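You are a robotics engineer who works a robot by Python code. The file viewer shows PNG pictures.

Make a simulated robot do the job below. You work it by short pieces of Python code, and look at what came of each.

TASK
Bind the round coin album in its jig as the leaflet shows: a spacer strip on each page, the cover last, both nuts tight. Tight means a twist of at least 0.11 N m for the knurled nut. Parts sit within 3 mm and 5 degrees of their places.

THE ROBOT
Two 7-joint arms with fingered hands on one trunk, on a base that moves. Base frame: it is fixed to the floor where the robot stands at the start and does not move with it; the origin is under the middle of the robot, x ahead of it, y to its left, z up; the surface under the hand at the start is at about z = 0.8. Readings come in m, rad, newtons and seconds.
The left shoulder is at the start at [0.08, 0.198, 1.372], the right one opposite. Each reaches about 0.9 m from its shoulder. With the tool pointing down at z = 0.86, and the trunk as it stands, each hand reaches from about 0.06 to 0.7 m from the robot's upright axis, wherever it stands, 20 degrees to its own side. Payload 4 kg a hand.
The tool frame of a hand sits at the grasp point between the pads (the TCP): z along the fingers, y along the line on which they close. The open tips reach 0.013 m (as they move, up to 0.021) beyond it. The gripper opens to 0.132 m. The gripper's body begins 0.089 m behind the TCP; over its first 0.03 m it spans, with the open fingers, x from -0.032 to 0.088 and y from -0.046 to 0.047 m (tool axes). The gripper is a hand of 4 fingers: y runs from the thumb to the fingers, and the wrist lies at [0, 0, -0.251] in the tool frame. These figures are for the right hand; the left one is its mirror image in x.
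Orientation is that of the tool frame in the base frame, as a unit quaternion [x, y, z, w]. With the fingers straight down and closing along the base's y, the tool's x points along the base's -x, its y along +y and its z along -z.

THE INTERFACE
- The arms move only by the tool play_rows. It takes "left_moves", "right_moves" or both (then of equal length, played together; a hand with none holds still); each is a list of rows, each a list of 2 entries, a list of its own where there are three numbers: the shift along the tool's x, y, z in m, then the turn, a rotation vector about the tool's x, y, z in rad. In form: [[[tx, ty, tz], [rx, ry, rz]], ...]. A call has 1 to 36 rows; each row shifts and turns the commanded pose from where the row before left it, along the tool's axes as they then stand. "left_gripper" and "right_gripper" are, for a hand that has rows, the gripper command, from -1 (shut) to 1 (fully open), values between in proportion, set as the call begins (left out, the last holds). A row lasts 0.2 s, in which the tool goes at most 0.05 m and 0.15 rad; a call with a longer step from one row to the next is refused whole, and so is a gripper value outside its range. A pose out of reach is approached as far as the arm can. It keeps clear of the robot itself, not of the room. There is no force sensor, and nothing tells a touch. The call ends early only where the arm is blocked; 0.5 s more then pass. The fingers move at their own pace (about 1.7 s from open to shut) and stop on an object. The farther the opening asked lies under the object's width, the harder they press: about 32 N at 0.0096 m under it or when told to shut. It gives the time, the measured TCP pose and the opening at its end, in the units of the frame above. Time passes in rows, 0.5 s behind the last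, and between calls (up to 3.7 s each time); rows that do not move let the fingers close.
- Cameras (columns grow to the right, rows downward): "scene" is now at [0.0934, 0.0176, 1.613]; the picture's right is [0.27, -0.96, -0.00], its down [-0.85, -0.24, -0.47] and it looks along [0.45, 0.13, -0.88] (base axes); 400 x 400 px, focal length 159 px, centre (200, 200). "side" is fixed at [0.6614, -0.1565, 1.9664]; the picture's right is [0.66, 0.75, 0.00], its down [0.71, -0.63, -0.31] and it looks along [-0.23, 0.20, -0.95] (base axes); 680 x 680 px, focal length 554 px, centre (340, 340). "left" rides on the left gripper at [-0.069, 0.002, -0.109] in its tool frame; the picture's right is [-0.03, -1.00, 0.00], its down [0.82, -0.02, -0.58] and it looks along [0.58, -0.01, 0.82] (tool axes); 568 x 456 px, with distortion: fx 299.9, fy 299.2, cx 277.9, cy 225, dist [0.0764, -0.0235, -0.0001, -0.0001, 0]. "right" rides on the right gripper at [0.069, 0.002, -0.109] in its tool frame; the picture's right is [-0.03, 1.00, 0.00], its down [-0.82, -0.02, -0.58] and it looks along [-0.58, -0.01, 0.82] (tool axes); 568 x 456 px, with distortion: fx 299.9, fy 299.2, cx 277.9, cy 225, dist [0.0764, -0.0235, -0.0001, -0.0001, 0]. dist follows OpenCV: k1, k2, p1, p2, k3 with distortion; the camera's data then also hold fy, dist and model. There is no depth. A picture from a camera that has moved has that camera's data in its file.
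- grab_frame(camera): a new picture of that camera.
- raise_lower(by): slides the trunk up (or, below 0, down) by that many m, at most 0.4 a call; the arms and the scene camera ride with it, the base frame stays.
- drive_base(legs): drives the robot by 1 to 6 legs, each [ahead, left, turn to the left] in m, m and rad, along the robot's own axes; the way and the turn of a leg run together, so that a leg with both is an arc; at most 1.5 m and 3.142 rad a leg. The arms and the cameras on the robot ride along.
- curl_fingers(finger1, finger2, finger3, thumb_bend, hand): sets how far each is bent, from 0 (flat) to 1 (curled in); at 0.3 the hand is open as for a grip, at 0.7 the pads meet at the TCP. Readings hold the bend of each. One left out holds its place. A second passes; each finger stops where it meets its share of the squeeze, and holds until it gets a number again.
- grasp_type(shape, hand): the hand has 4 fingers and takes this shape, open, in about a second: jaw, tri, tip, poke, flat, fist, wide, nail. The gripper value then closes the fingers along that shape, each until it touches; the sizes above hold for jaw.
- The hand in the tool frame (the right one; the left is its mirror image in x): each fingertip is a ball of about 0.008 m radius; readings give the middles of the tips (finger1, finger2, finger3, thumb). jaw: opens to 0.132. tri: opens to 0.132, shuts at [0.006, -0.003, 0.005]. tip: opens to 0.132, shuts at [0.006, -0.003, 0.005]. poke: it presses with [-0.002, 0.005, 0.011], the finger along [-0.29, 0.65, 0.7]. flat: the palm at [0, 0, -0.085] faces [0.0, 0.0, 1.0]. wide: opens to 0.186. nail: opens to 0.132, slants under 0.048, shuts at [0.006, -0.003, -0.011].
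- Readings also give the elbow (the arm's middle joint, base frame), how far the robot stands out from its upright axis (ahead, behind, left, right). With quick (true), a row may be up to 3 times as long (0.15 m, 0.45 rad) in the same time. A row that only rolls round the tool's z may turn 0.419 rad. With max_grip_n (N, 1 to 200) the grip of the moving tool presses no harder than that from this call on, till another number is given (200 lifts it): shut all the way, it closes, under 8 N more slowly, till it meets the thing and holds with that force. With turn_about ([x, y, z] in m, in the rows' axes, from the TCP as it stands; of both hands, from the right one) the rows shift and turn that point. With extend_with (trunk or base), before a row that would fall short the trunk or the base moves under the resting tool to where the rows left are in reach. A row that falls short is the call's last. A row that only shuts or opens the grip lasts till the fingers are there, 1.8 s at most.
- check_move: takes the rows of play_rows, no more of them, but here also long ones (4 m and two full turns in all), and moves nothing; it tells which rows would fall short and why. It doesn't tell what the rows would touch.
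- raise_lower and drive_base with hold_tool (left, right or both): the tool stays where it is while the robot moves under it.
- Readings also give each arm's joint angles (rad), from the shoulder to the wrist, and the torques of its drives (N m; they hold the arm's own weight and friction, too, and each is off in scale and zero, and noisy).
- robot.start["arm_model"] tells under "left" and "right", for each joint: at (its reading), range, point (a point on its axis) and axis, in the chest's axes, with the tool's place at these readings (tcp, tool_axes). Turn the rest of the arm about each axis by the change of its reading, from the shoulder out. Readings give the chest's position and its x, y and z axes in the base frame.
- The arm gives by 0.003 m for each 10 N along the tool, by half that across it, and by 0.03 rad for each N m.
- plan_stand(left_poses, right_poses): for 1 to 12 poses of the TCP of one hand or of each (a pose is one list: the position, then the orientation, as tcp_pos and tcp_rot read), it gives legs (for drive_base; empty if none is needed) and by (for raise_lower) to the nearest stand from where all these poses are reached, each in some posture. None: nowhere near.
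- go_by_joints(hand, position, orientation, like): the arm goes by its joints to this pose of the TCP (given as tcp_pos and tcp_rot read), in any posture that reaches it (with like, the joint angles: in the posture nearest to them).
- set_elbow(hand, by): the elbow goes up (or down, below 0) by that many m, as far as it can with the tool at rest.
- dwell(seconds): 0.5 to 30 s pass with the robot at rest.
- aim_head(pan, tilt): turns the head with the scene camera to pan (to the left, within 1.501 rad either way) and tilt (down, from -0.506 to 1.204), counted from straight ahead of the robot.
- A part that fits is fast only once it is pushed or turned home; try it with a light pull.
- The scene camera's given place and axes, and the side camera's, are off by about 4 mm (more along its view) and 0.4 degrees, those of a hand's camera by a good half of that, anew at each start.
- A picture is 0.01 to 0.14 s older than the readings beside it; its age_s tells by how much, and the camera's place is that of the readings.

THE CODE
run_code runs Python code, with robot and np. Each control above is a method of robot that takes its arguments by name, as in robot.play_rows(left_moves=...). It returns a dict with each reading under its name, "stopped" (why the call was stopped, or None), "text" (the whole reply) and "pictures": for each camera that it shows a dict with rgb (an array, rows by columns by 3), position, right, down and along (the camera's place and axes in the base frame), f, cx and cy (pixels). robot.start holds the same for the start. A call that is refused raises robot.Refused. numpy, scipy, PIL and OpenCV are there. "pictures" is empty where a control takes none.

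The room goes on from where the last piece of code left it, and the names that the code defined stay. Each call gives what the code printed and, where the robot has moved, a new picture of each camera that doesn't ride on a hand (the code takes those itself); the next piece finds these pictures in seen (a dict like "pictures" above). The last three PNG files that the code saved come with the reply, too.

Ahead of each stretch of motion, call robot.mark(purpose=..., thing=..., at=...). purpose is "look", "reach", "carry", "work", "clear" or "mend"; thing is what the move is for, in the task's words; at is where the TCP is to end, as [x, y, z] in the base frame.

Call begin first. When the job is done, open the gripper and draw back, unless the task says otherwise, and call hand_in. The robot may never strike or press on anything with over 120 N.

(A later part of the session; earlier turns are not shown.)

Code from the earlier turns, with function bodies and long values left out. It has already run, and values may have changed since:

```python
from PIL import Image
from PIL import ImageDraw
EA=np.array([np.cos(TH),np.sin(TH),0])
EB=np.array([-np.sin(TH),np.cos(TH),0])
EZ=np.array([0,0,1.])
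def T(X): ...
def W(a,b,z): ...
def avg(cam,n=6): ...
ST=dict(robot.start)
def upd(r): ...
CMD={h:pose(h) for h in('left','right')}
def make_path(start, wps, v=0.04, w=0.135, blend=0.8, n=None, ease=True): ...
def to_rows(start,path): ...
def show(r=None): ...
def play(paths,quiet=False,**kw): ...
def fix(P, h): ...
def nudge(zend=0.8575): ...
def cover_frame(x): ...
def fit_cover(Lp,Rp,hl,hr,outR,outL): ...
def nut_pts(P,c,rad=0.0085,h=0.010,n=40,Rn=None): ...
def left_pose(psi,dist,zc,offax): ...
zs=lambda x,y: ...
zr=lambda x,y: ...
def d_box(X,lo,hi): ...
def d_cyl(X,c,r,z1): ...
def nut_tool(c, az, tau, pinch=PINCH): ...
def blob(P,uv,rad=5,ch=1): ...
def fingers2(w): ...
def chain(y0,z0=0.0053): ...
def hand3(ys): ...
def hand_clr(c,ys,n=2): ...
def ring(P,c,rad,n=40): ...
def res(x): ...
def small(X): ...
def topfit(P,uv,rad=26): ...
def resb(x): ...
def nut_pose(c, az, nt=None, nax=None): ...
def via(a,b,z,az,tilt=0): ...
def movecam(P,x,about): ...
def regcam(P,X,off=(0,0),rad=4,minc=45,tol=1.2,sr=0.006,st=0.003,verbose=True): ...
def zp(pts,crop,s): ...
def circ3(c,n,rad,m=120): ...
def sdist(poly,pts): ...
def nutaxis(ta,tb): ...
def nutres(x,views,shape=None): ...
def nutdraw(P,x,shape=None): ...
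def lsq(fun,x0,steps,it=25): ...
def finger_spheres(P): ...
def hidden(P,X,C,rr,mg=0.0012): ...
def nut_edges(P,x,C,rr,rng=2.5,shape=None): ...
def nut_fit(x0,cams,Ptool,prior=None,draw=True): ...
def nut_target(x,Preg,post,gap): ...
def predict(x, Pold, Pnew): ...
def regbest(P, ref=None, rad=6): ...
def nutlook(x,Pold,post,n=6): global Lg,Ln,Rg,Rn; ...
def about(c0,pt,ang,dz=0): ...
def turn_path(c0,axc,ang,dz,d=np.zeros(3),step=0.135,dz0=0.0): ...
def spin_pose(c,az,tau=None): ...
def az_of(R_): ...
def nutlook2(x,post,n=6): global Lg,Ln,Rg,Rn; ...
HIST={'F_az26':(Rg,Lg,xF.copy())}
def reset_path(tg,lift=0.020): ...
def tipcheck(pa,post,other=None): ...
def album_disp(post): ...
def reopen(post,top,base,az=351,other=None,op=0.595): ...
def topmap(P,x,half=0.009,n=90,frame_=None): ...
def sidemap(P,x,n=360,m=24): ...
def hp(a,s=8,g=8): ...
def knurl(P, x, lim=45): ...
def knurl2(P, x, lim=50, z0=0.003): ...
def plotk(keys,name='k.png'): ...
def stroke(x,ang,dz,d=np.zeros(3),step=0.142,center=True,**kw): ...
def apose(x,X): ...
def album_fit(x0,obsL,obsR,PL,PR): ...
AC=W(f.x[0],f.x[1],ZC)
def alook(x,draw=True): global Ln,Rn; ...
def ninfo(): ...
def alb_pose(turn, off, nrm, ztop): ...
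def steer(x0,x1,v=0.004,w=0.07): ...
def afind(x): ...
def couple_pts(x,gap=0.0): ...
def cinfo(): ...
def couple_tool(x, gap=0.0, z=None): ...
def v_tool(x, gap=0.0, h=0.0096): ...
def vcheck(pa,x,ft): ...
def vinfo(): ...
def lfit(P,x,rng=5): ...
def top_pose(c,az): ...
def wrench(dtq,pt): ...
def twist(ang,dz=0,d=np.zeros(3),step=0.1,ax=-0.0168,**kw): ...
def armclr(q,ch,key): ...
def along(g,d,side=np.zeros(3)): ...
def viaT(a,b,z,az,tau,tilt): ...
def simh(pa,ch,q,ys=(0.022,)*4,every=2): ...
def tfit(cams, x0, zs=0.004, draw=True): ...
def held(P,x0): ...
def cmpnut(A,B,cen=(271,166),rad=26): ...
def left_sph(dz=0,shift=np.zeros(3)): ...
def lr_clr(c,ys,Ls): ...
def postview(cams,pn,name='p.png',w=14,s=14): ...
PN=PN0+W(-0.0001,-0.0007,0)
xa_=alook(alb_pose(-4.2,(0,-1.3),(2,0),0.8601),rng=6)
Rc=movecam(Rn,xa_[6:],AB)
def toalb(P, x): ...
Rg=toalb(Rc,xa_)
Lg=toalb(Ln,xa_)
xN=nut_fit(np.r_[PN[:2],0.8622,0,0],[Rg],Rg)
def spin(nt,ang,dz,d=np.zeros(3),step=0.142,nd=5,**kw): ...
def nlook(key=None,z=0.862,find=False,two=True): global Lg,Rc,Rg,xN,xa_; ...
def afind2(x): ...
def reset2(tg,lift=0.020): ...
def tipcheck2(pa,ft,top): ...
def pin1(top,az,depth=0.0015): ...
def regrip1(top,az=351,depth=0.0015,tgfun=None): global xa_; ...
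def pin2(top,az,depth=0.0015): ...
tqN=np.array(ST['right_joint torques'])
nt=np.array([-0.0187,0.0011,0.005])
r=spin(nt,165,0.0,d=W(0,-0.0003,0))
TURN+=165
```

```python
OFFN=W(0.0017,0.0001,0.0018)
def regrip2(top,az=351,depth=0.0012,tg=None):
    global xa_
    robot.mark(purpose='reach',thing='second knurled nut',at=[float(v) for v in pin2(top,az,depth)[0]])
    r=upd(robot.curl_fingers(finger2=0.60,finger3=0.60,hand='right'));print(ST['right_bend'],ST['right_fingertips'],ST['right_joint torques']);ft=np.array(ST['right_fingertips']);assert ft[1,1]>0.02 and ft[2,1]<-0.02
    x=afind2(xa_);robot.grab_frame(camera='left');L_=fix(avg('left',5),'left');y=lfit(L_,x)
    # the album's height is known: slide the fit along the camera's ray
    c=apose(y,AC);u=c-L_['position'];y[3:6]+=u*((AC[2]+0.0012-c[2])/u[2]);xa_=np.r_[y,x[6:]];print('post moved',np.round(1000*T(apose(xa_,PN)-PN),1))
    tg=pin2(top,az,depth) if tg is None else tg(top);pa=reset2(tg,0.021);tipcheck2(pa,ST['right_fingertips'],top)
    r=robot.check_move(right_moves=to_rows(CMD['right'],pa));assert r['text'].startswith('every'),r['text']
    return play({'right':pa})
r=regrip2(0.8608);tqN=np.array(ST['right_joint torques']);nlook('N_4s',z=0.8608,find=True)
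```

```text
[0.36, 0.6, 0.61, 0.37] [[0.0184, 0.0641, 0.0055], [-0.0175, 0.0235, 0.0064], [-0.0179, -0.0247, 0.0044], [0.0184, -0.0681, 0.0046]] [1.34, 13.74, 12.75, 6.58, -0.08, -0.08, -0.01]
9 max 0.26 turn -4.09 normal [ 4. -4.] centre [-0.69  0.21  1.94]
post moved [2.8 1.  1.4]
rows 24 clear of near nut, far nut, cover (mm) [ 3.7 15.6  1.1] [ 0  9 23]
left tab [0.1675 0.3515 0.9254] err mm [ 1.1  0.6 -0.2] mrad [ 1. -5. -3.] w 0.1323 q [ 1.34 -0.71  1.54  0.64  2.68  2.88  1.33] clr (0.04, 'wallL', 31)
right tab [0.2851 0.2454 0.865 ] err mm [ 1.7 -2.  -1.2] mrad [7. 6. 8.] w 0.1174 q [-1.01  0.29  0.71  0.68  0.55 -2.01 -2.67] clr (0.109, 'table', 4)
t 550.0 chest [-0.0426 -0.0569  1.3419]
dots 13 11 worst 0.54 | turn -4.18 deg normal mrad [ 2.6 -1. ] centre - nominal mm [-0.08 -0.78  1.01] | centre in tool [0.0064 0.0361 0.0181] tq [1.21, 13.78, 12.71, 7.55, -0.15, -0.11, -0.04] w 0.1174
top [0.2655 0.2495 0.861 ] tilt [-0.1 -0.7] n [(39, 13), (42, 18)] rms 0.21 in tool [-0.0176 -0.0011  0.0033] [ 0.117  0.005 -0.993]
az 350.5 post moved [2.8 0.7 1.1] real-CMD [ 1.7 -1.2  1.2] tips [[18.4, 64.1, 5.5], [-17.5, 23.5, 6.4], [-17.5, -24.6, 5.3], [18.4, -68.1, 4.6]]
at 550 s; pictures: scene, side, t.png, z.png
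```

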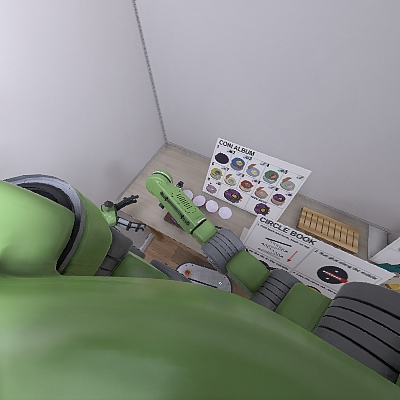

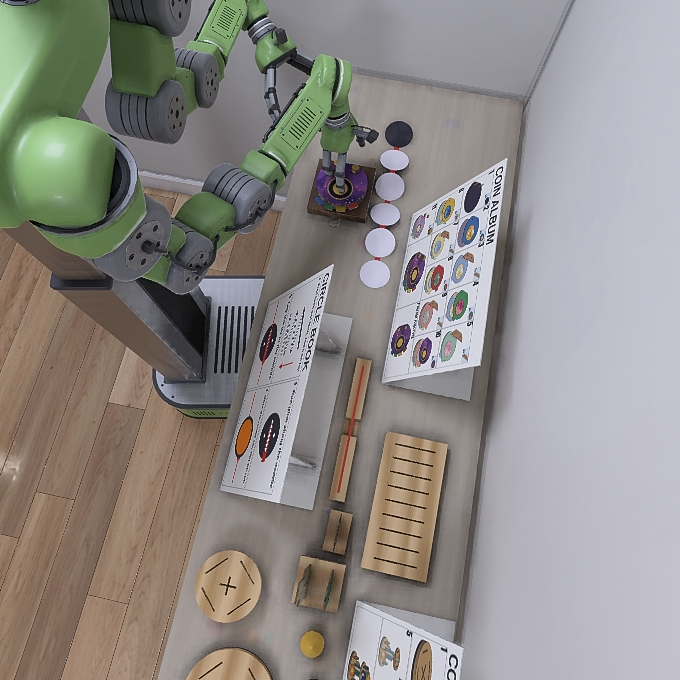

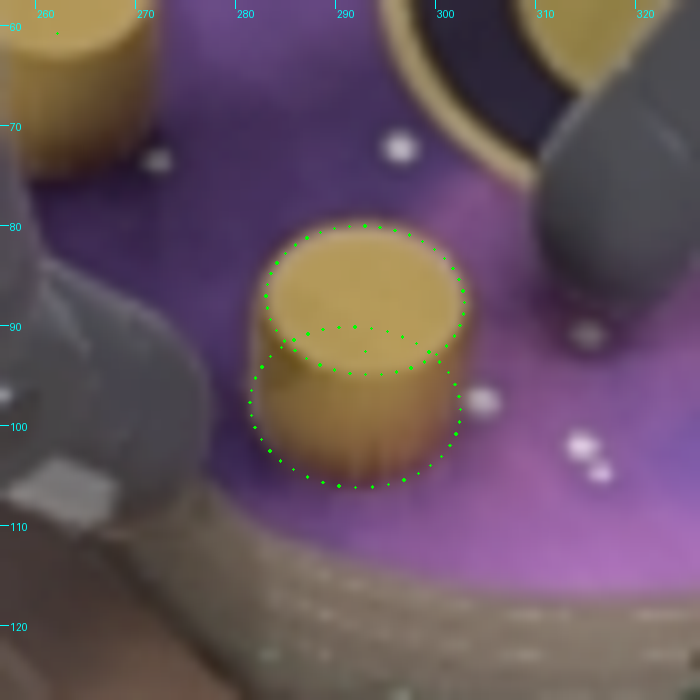

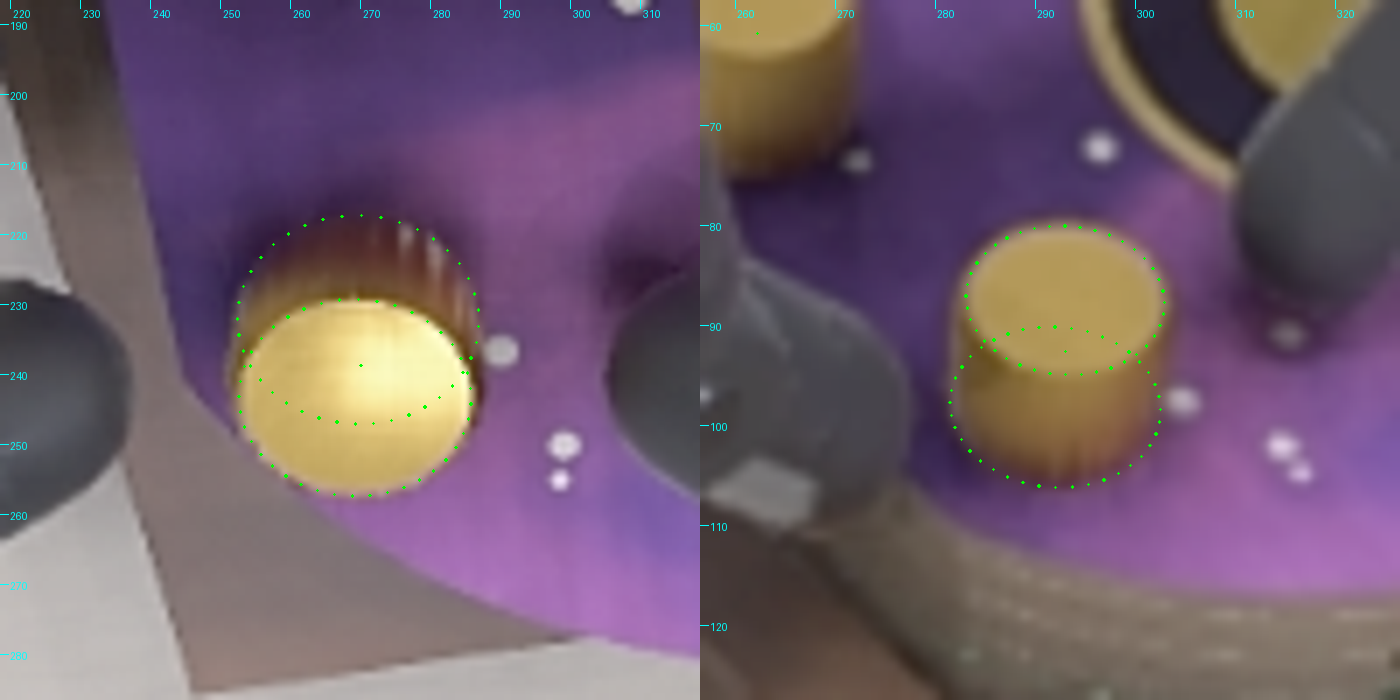

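```python
def close2(num=0.697,sep=0.0285):
    for i in range(2):
        r=upd(robot.curl_fingers(finger2=num,finger3=num,hand='right'));ft=np.array(ST['right_fingertips']);print(ST['right_bend'],ft[1:3].tolist(),ST['right_joint torques'])
        if ft[1,1]-ft[2,1]<sep: break
robot.mark(purpose='work',thing='second knurled nut',at=[float(v) for v in CMD['right'][0]])
close2();nlook('N_4g',z=0.861,find=True)
nt=(xN[:3]-Rg['toolp'])@Rg['toolR'];print(nt)
assert abs(nt[0]+0.0177)<0.0018
nt=np.array([(nt[0]-0.0002-0.0179)/2,nt[1]*0.7+0.0002,0.005])
r=spin(nt,165,-0.0003,d=W(-0.0012,0.0,0),quiet=True);TURN+=165;assert not r['stopped']
nlook('N_4a',z=0.8607,find=True,two=False)
```

```text
[0.36, 0.66, 0.64, 0.37] [[-0.018, 0.0139, 0.0069], [-0.018, -0.0154, 0.007]] [1.27, 13.54, 12.11, 6.64, -0.05, -0.26, -0.01]
[0.36, 0.67, 0.66, 0.37] [[-0.018, 0.0121, 0.0073], [-0.0181, -0.0139, 0.0066]] [1.08, 13.75, 11.98, 6.9, -0.13, -0.2, 0.0]
dots 13 11 worst 0.55 | turn -3.89 deg normal mrad [4.5 0.7] centre - nominal mm [-0.36 -0.47  1.17] | centre in tool [0.006  0.036  0.0181] tq [1.08, 13.75, 11.98, 6.9, -0.13, -0.2, 0.0] w 0.1174
top [0.2658 0.2494 0.8611] tilt [-0.5 -0.8] n [(23, 13), (23, 12)] rms 0.16 in tool [-0.0178 -0.001   0.0032] [ 0.113  0.004 -0.994]
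az 350.5 post moved [2.4 1.  1.2] real-CMD [ 1.7 -1.   1.4] tips [[18.4, 64.1, 5.5], [-18.0, 12.1, 7.3], [-18.1, -13.9, 6.6], [18.4, -68.1, 4.6]]
[-0.0178 -0.001   0.0032]
dots 8 12 worst 0.45 | turn -3.17 deg normal mrad [ 0.8 -1.9] centre - nominal mm [-0.62 -0.24  1.58] | centre in tool [-0.0339 -0.0422  0.0131] tq [1.29, 13.95, 12.52, 6.61, 0.01, -0.42, 0.01] w 0.1174
top [0.2658 0.2496 0.8607] tilt [-0.4  0.7] n [(18, 16)] rms 0.25 in tool [-0.0173  0.0001  0.0029] [ 0.106  0.016 -0.994]
az 185.6 post moved [1.6 0.9 1.7] real-CMD [ 2.6 -0.7  1.1] tips [[18.4, 64.1, 5.5], [-17.7, 11.9, 5.7], [-18.3, -11.9, 6.0], [18.4, -68.1, 4.6]]
at 561 s; pictures: scene, side, t.png, z.png
```

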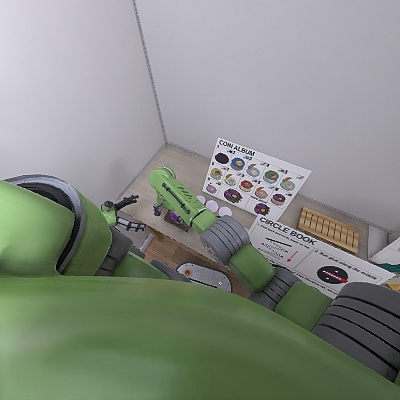

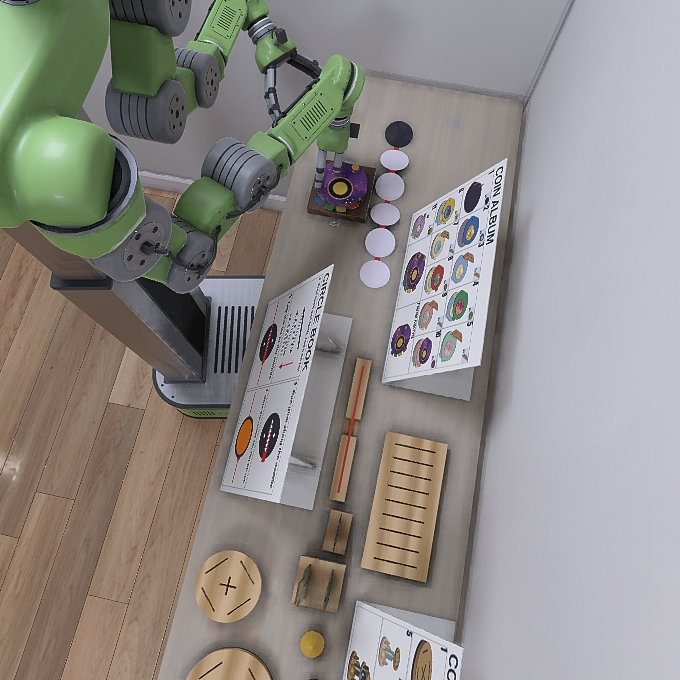

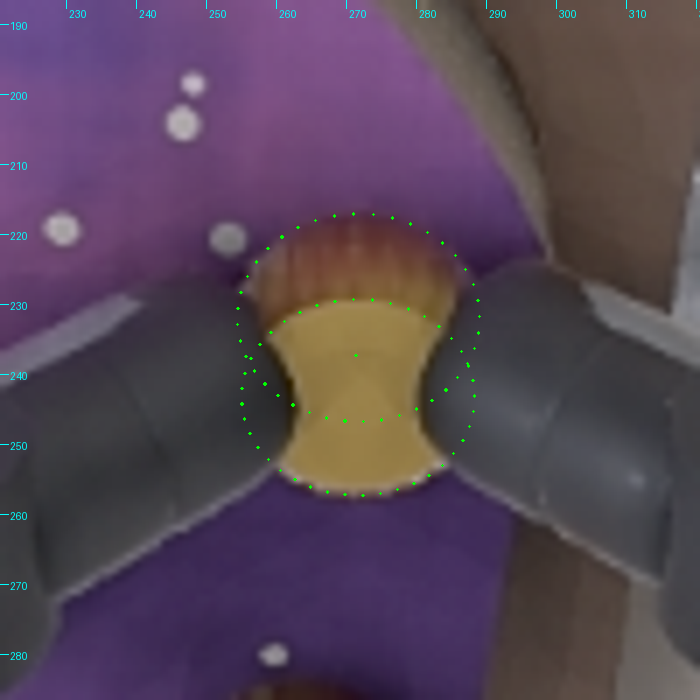

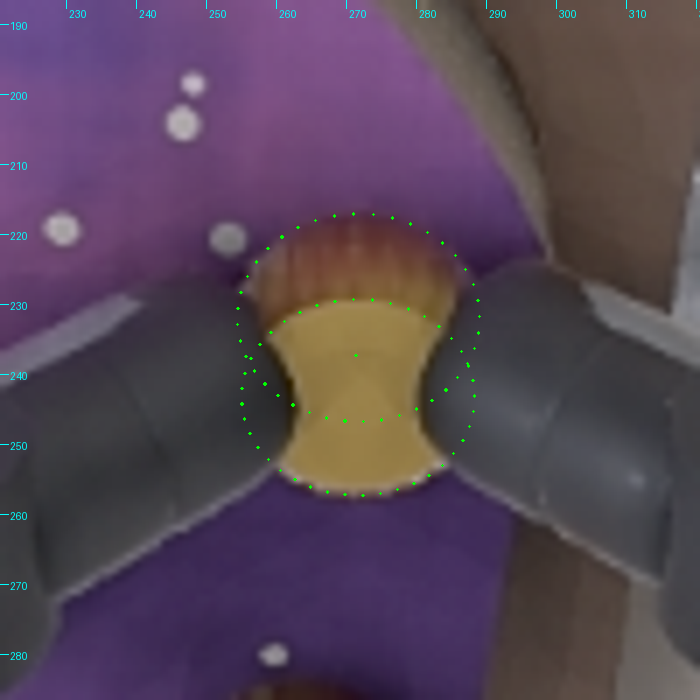

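```python
r=spin(np.array([-0.0176,0.0001,0.005]),165,-0.0002,quiet=True);TURN+=165;assert not r['stopped'];print(ST['right_joint torques'])
nlook('N_4b',z=0.8604,find=True,two=False);nt=(xN[:3]-Rg['toolp'])@Rg['toolR']
assert abs(nt[0]+0.0177)<0.003
OFFN=W(0.0017,-0.0008,0.0014)
r=regrip2(0.8604,depth=0.0012);tqN=np.array(ST['right_joint torques']);nlook('N_5s',z=0.8604,find=True)
```

```text
[0.87, 13.69, 12.57, 7.06, 0.24, -0.13, -0.07]
dots 7 7 worst 0.63 | turn 1.03 deg normal mrad [-6.4 -7.1] centre - nominal mm [-1.46  1.97  3.06] | centre in tool [-0.0124  0.0451  0.0148] tq [0.87, 13.69, 12.57, 7.06, 0.24, -0.13, -0.07] w 0.1174
top [0.2656 0.2494 0.8585] tilt [0.3 0.5] n [(18, 11)] rms 0.15 in tool [-0.019   0.0008  0.0042] [ 0.118 -0.003 -0.993]
az 20.3 post moved [-2.2  1.5  3.2] real-CMD [-0.2  0.7  2.4] tips [[18.4, 64.1, 5.5], [-17.7, 11.9, 5.7], [-18.0, -10.7, 4.8], [18.4, -68.1, 4.6]]
[0.36, 0.6, 0.61, 0.37] [[0.0184, 0.0641, 0.0055], [-0.0183, 0.0242, 0.0051], [-0.0184, -0.0238, 0.0051], [0.0184, -0.0681, 0.0046]] [1.02, 13.87, 12.79, 6.72, -0.05, -0.1, -0.03]
9 max 0.21 turn 0.96 normal [ 2.8 -2.5] centre [-0.8   1.06  1.84]
post moved [-0.9  0.1  1.4]
rows 24 clear of near nut, far nut, cover (mm) [ 3.9 16.8  2.3] [ 0 14 23]
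left tab [0.1674 0.3513 0.9254] err mm [ 0.9  0.4 -0.2] mrad [-1. -4. -2.] w 0.1323 q [ 1.34 -0.71  1.54  0.64  2.68  2.88  1.33] clr (0.04, 'wallL', 31)
right tab [0.2802 0.2462 0.8655] err mm [ 0.5 -1.2 -0.7] mrad [ 9.  4. 10.] w 0.1173 q [-1.02  0.27  0.78  0.61  0.54 -1.98 -2.68] clr (0.108, 'table', 4)
t 572.5 chest [-0.0427 -0.0571  1.3419]
dots 13 11 worst 0.82 | turn 0.81 deg normal mrad [3.3 0.4] centre - nominal mm [-0.26  0.21  1.08] | centre in tool [0.0117 0.0352 0.0183] tq [1.01, 14.15, 12.4, 7.3, -0.08, -0.13, -0.02] w 0.1173
top [0.2657 0.25   0.8605] tilt [-0.  -0.8] n [(39, 14), (42, 21)] rms 0.21 in tool [-0.0154 -0.0001  0.0037] [ 0.119  0.003 -0.993]
az 350.4 post moved [-0.8 -0.1  1.1] real-CMD [-0.1 -0.2  0.9] tips [[18.4, 64.1, 5.5], [-18.6, 25.0, 5.2], [-18.6, -25.0, 5.3], [18.4, -68.1, 4.6]]
at 572 s; pictures: scene, side, t.png, z.png
```

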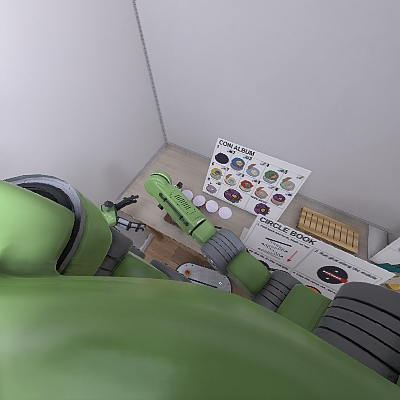

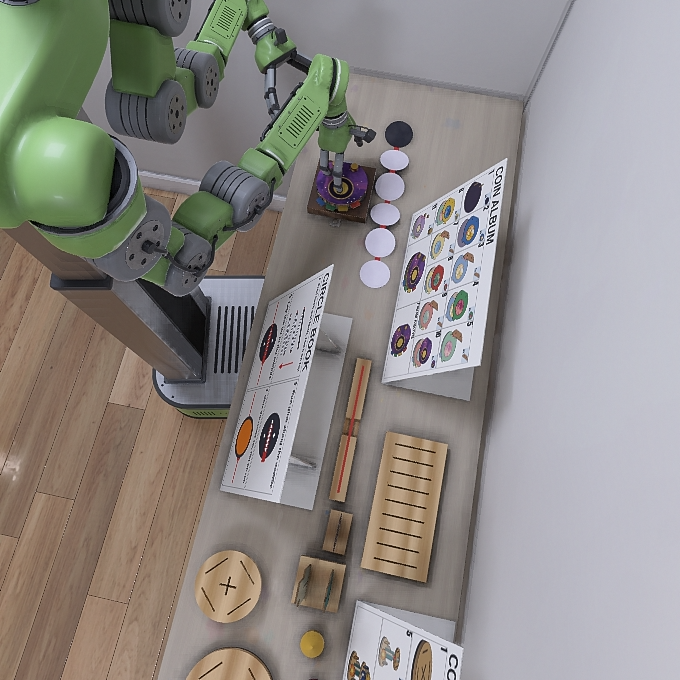

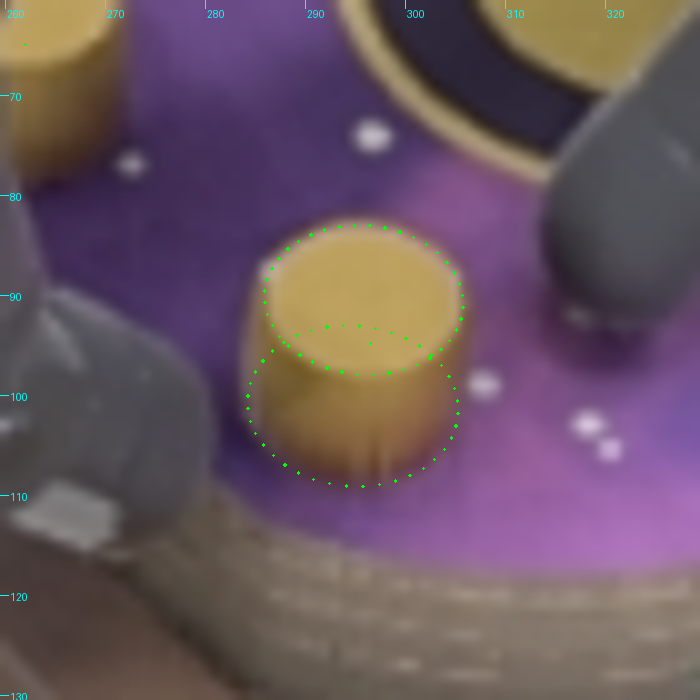

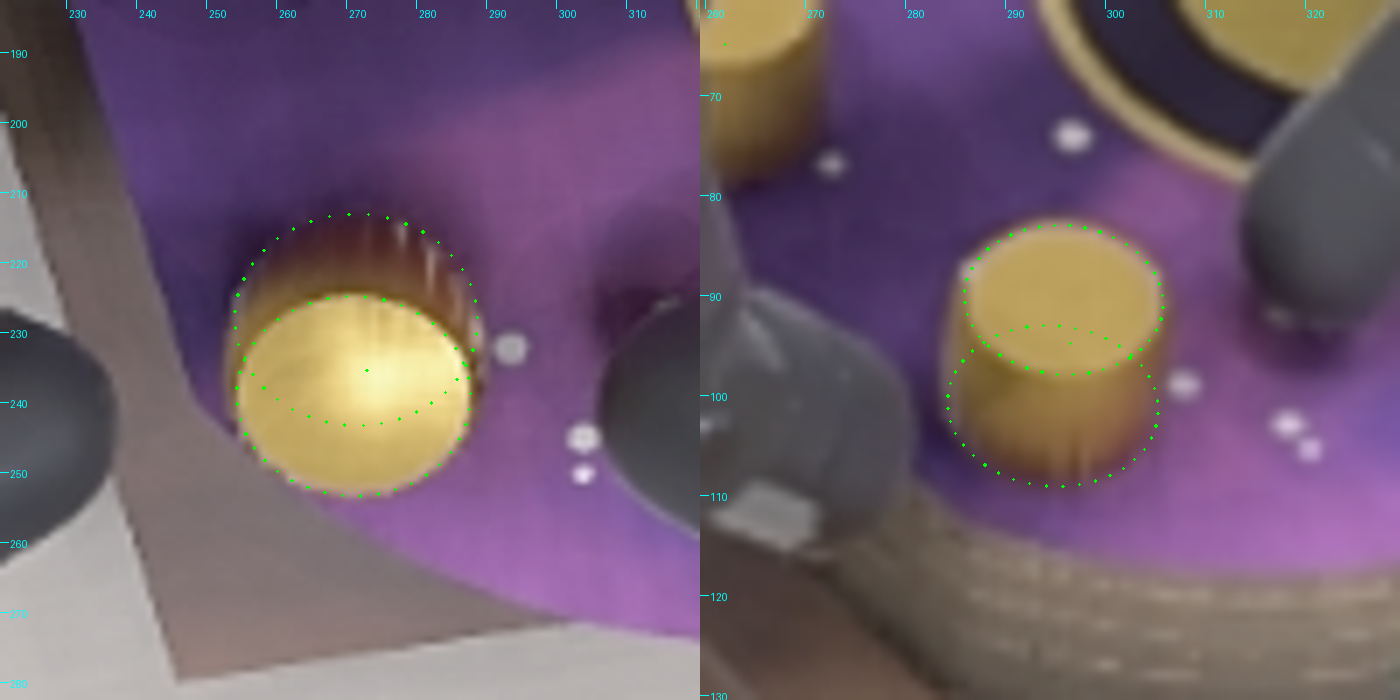

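```python
c0=CMD['right'];top=apose(xa_,np.r_[T(xN[:3])[0]*EA[:2]+T(xN[:3])[1]*EB[:2],xN[2]]);off=Rc['toolp']-c0[0];print(np.round(T(top),4),np.round(1000*T(off),1))
off=W(0.0010,-0.0001,0.0012)
tg=top_pose(top+EZ*(0.008+0.0025)-off,351)
pa=make_path(c0,[(c0[0]+EZ*0.009,c0[1],0.006),(tg[0],tg[1],0.004)],w=0.06,blend=0.4);print(len(pa))
assert robot.check_move(right_moves=to_rows(c0,pa))['text'].startswith('every')
robot.mark(purpose='reach',thing='second knurled nut',at=[float(v) for v in tg[0]])
r=play({'right':pa},max_grip_n=32);tqs=[ST['right_joint torques']]
r=upd(robot.curl_fingers(finger2=0.697,finger3=0.697,hand='right'));tqs.append(ST['right_joint torques']);print(ST['right_bend'],tqs)
nlook('N_t0',z=0.8605,find=True)
```

```text
[0.265  0.2499 0.8616] [-0.1 -0.2  0.9]
5
left tab [0.1676 0.3515 0.9253] err mm [ 1.2  0.6 -0.3] mrad [ 1. -5. -3.] w 0.1323 q [ 1.34 -0.71  1.54  0.64  2.68  2.88  1.33] clr (0.04, 'wallL', 31)
right tab [0.2839 0.2458 0.8744] err mm [ 2.2 -1.3 -1.5] mrad [ 7. 14. 10.] w 0.1144 q [-0.96  0.29  0.8   0.57  0.66 -2.02 -2.7 ] clr (0.118, 'table', 4)
t 573.8 chest [-0.0422 -0.057   1.3419]
[0.36, 0.69, 0.69, 0.39] [[1.49, 14.18, 12.53, 7.21, 0.01, -0.21, -0.07], [1.19, 14.06, 12.6, 7.07, 0.0, -0.12, -0.05]]
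dots 14 13 worst 0.90 | turn 0.81 deg normal mrad [2.6 1. ] centre - nominal mm [-0.22  0.2   1.02] | centre in tool [0.0109 0.0349 0.026 ] tq [1.19, 14.06, 12.6, 7.07, 0.0, -0.12, -0.05] w 0.1144
top [0.2659 0.2499 0.8603] tilt [ 1.2 -1.4] n [(14, 17), (14, 20)] rms 0.30 in tool [-0.0174 -0.0002  0.0143] [ 0.036  0.014 -0.999]
az 350.3 post moved [-0.8 -0.1  1. ] real-CMD [ 0.6 -0.6 -0.1] tips [[18.4, 64.1, 5.5], [-17.8, 9.7, 4.8], [-18.1, -9.8, 5.1], [18.6, -65.0, 5.0]]
at 575 s; pictures: scene, side, t.png, z.png
```

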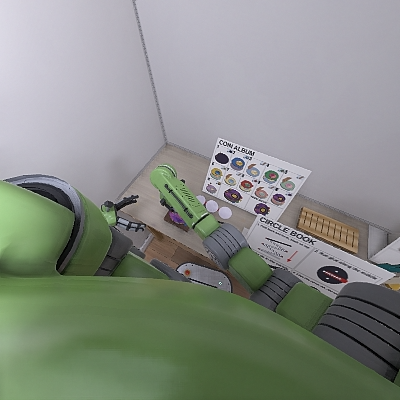

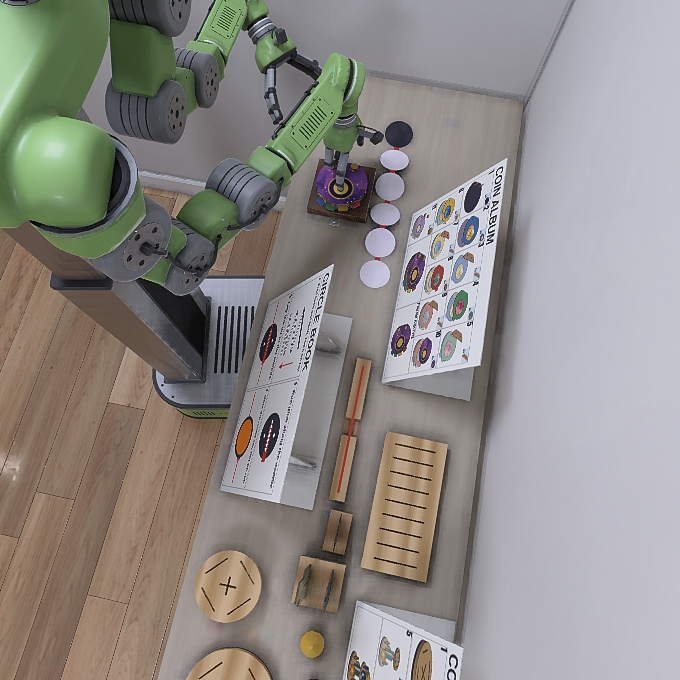

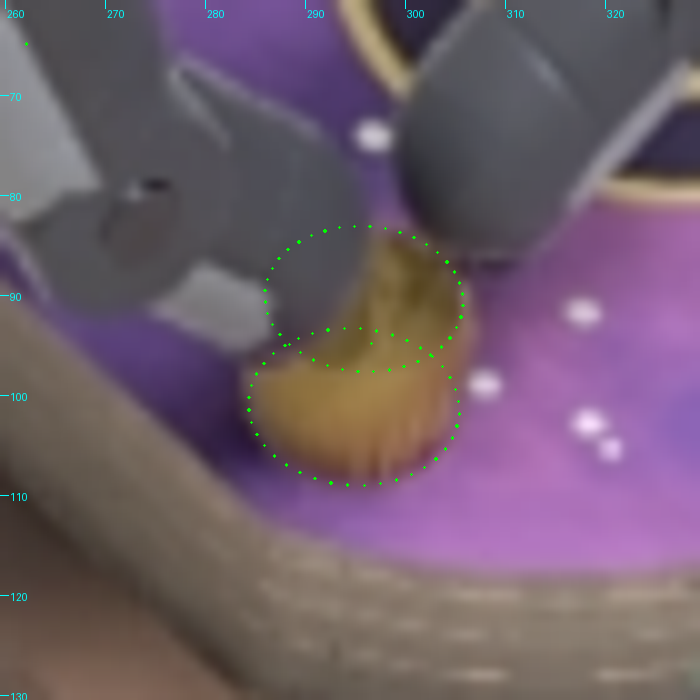

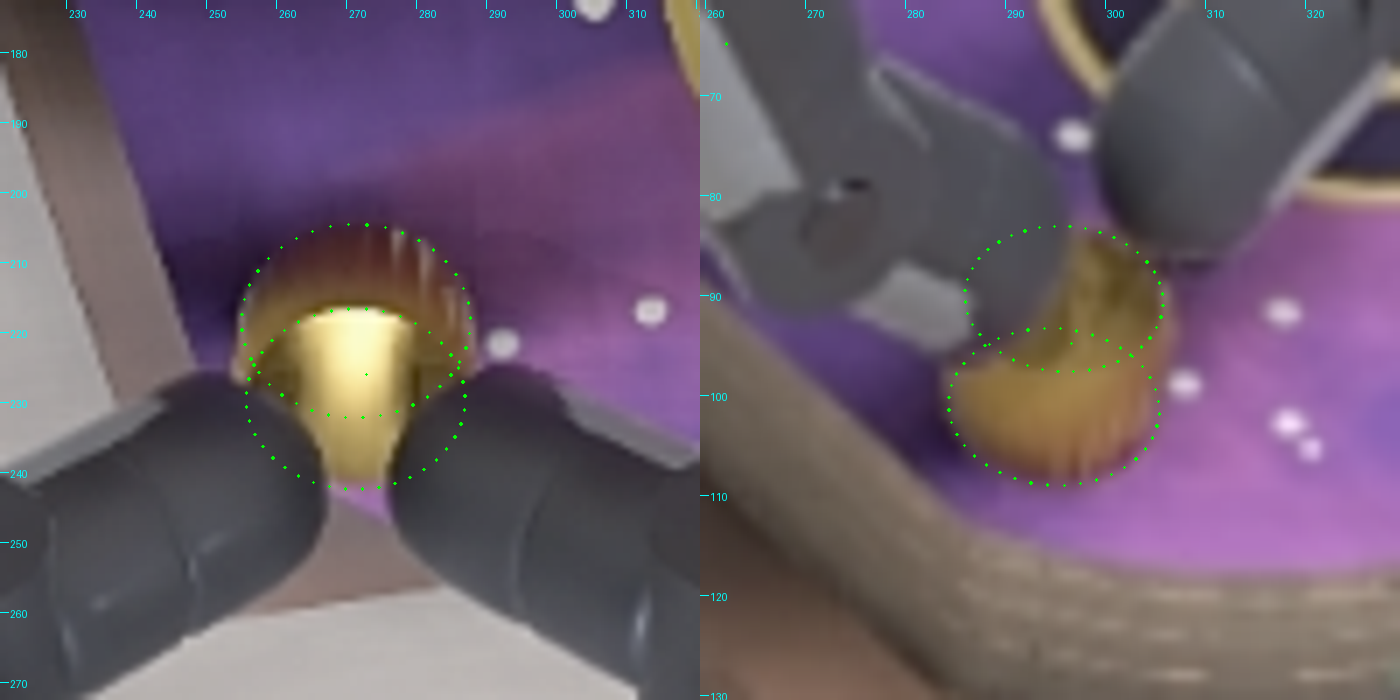

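```python
import inspect
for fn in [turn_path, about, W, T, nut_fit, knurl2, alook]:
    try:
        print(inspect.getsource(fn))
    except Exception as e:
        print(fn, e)
print(list(HIST.keys())[-20:]); print(xN, xa_)
print(CMD['right'], az_of(CMD['right'][1]))
```

```text
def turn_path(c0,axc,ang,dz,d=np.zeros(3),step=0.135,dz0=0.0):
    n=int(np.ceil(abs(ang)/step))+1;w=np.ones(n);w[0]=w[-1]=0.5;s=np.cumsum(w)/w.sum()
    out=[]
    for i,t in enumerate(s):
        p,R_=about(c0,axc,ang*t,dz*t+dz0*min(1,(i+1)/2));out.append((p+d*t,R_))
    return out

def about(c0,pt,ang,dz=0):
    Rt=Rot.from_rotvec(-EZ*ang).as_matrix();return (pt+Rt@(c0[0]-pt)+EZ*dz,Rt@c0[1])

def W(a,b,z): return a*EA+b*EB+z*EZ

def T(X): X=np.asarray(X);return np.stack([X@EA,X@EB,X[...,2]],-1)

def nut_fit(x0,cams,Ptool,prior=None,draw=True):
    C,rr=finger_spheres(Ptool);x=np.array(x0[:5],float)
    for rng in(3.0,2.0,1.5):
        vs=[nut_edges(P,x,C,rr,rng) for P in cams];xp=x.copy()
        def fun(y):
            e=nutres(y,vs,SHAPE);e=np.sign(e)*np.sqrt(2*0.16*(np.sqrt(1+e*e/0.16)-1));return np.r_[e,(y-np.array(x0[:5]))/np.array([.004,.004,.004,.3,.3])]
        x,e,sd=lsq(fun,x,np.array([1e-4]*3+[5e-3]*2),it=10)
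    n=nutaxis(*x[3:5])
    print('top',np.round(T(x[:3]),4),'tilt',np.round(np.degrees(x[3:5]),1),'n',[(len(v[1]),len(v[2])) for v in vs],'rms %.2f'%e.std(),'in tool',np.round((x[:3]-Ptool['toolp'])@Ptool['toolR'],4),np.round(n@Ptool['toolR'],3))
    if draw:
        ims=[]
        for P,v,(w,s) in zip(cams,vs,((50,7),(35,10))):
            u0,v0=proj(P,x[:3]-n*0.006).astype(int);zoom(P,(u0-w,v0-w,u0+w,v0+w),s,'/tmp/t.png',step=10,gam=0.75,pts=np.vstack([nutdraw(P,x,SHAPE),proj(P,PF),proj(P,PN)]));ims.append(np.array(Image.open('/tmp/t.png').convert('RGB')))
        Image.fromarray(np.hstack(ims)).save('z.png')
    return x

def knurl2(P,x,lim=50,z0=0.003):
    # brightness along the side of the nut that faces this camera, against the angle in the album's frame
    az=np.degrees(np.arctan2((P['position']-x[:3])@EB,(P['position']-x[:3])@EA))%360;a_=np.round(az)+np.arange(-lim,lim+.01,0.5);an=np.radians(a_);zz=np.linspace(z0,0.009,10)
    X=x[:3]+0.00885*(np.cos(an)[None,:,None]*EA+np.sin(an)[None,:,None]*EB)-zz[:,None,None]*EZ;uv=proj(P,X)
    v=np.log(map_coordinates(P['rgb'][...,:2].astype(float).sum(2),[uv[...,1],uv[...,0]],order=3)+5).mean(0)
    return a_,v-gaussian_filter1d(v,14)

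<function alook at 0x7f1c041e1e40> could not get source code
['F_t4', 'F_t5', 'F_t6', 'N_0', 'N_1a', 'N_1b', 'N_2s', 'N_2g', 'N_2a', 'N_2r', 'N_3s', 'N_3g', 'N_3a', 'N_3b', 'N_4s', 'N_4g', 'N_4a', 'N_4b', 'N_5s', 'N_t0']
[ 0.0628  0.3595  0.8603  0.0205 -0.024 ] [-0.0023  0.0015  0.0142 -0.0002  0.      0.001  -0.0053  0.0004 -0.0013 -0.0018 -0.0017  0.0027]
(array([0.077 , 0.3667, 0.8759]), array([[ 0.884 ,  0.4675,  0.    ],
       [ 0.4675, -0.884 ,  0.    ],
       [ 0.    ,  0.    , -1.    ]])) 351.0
at 575 s; pictures: none, as the robot has not moved
```

```python
BASE_N=np.array([1.3,14.1,12.55,7.15,0.0,-0.16,-0.02])
C_N0=(CMD['right'][0].copy(),CMD['right'][1].copy())
c0=CMD['right'];axc=c0[0]+c0[1]@np.array([-0.0176,0,0.013])
dn=0.0163;dl=W(-0.0034,-0.0070,0)
pa=[]
for s,t in ((0.2,0.0),(0.55,0.1),(0.85,0.4),(1.0,0.8),(1.0,1.0)):
    p,R_=about(c0,axc,np.radians(14)*t,-dn*s);pa.append((p+dl*max(0,(dn*s-0.0013))/(dn-0.0013),R_))
r=robot.check_move(right_moves=to_rows(c0,pa));print(r['text'][:200])
robot.mark(purpose='work',thing='second knurled nut',at=[float(v) for v in pa[-1][0]])
r=play({'right':pa})
nlook('N_t1',z=0.8604)
w_=wrench(np.array(ST['right_joint torques'])-BASE_N,xN[:3]);print(ST['right_joint torques'],ST['right_bend'])
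```

```text
every row is in reach
right fingertips at the last pose, as now bent (base frame): [[0.114, 0.297, 0.853], [0.067, 0.341, 0.854], [0.062, 0.361, 0.854], [0.084, 0.423, 0.854]]
left tab [0.1655 0.3503 0.9272] err mm [-1.  -0.6  1.6] mrad [-1. -4. -2.] w 0.1323 q [ 1.34 -0.7   1.53  0.64  2.68  2.88  1.33] clr (0.042, 'wallL', 31)
right tab [0.2787 0.238  0.8717] err mm [ 1.7  1.9 12.1] mrad [23. -9.  2.] w 0.1144 q [-0.95  0.24  0.85  0.58  0.67 -2.   -2.49] clr (0.116, 'table', 4)
t 576.2 chest [-0.0426 -0.0599  1.3428]
dots 7 14 worst 0.95 | turn 0.11 deg normal mrad [-3.3  0.6] centre - nominal mm [-0.59 -2.26  1.34] | centre in tool [0.0215 0.0255 0.022 ] tq [0.41, 4.4, 2.51, 0.9, -0.11, 0.21, -0.02] w 0.1144
top [0.2656 0.2496 0.8607] tilt [ 3.1 -6.7] n [(16, 5), (4, 20)] rms 0.38 in tool [-0.0142 -0.0026  0.0112] [ 0.082  0.066 -0.994]
az 337.2 post moved [-0.7 -2.3  1.2] real-CMD [-0.   3.1 13.3] tips [[18.4, 64.1, 5.5], [-18.0, 7.2, 3.4], [-18.0, -7.3, 2.7], [18.6, -65.0, 5.0]]
hand presses with (a,b,z) N [  0.1   3.6 -22.5] twist cw -0.044 resid [-0.19  0.45 -0.23 -0.   -0.01 -0.01  0.  ]
[0.41, 4.4, 2.51, 0.9, -0.11, 0.21, -0.02] [0.36, 0.71, 0.71, 0.39]
at 578 s; pictures: scene, side, t.png, z.png
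```

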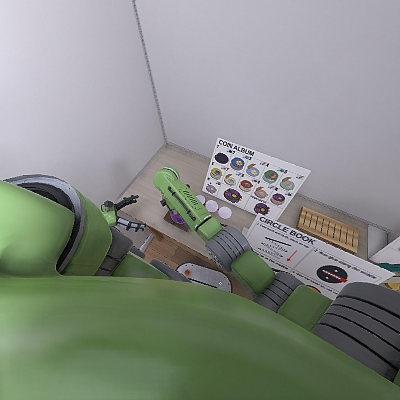

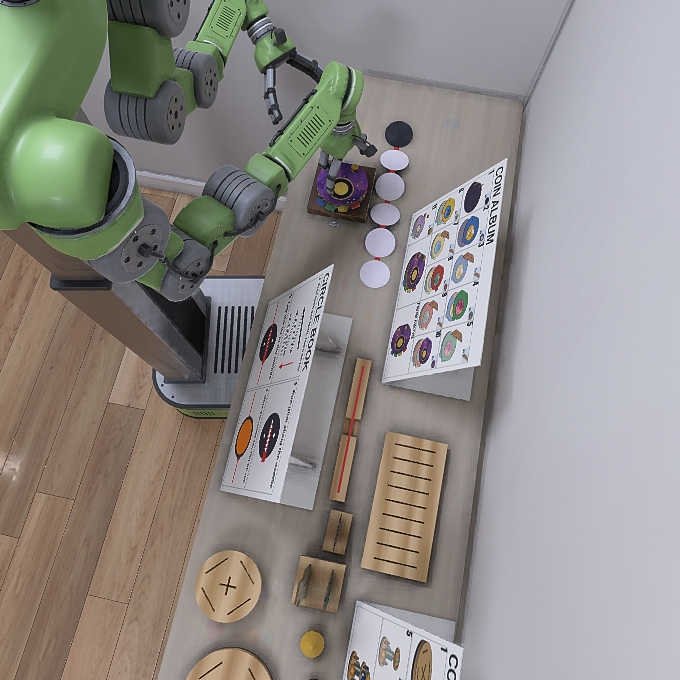

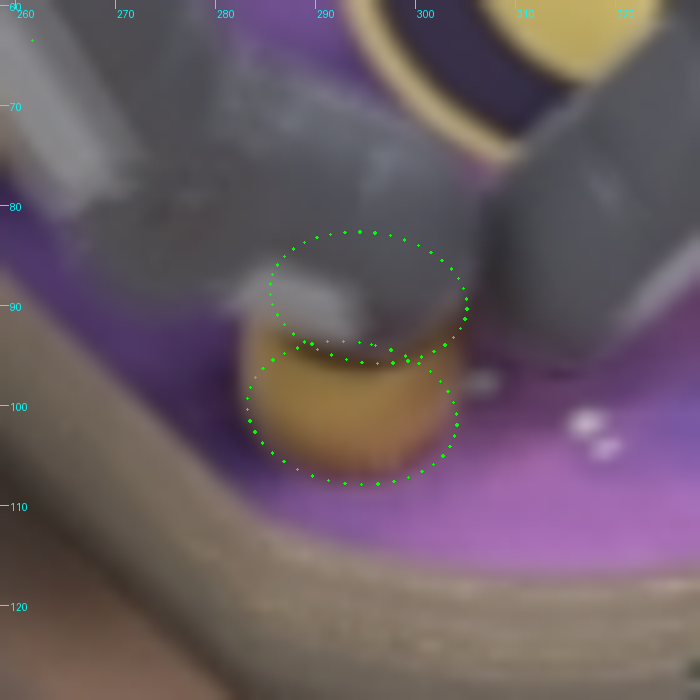

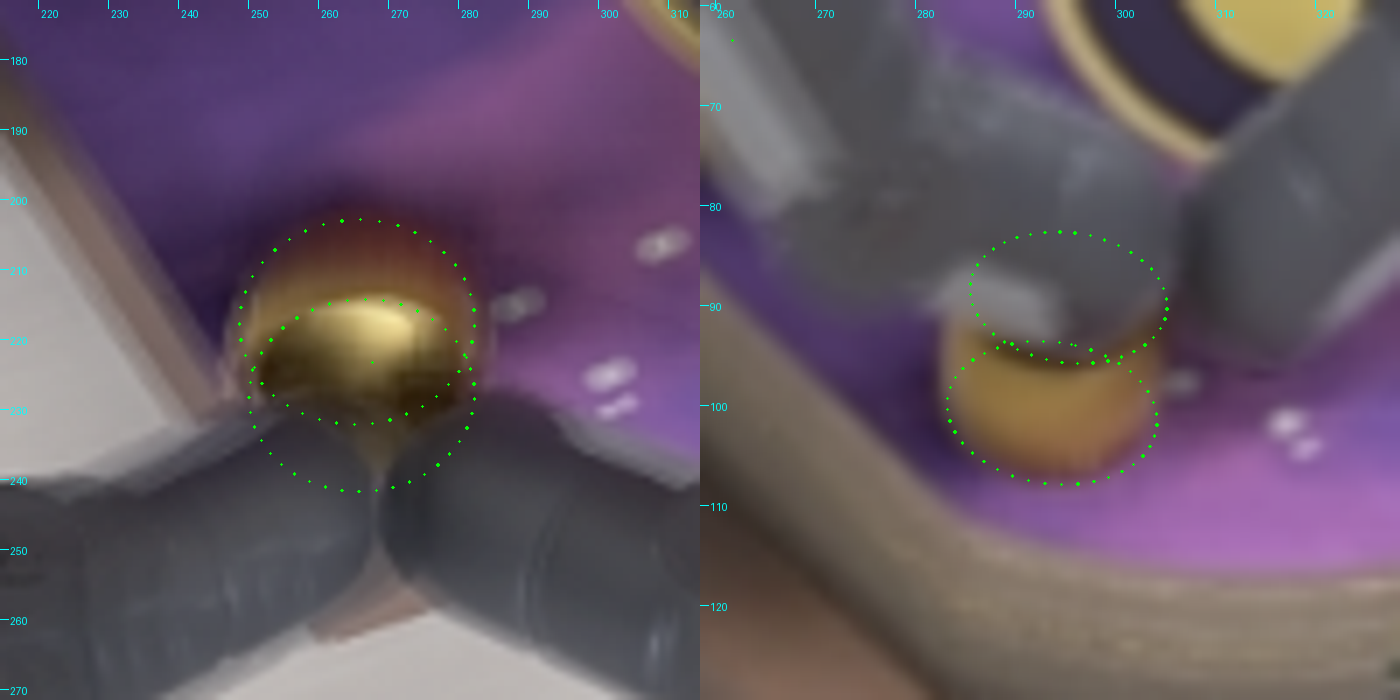

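```python
ims=[]
keys=[k for k in HIST if k.startswith('F_t')]+['N_t0','N_t1'];print(keys)
for k in keys:
    P,L_,x=HIST[k]
    print(k,'in tool',np.round(1000*(x[:3]-P['toolp'])@P['toolR'],1),'az %.1f'%az_of(P['toolR']))
    im=Image.fromarray(np.clip(255*(P['rgb'][175:275,215:315]/255.)**0.75,0,255).astype(np.uint8)).resize((400,400),Image.BICUBIC);ImageDraw.Draw(im).text((4,4),k,fill='yellow');ims.append(np.array(im))
while len(ims)%3: ims.append(np.zeros_like(ims[0]))
Image.fromarray(np.vstack([np.hstack(ims[i:i+3]) for i in range(0,len(ims),3)])).save('c.png')
Image.fromarray(Lg['rgb']).resize((1136,912),Image.BICUBIC).save('l.png')
Image.fromarray(Rg['rgb']).resize((1136,912),Image.BICUBIC).save('r.png')
```

```text
['F_t0', 'F_t1', 'F_t2', 'F_t3', 'F_t4', 'F_t5', 'F_t6', 'N_t0', 'N_t1']
F_t0 in tool [-16.5  -0.   14.2] az 345.1
F_t1 in tool [-16.4   2.3  13. ] az 345.1
F_t2 in tool [-16.1   1.2  12.9] az 337.5
F_t3 in tool [-16.2   0.   12.2] az 337.3
F_t4 in tool [-16.4  -0.6  11.7] az 329.6
F_t5 in tool [-16.8  -2.6  10.4] az 318.6
F_t6 in tool [-16.9   0.2  29.4] az 317.8
N_t0 in tool [-17.4  -0.2  14.3] az 349.5
N_t1 in tool [-14.2  -2.6  11.2] az 337.1
at 578 s; pictures: c.png, l.png, r.png
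```

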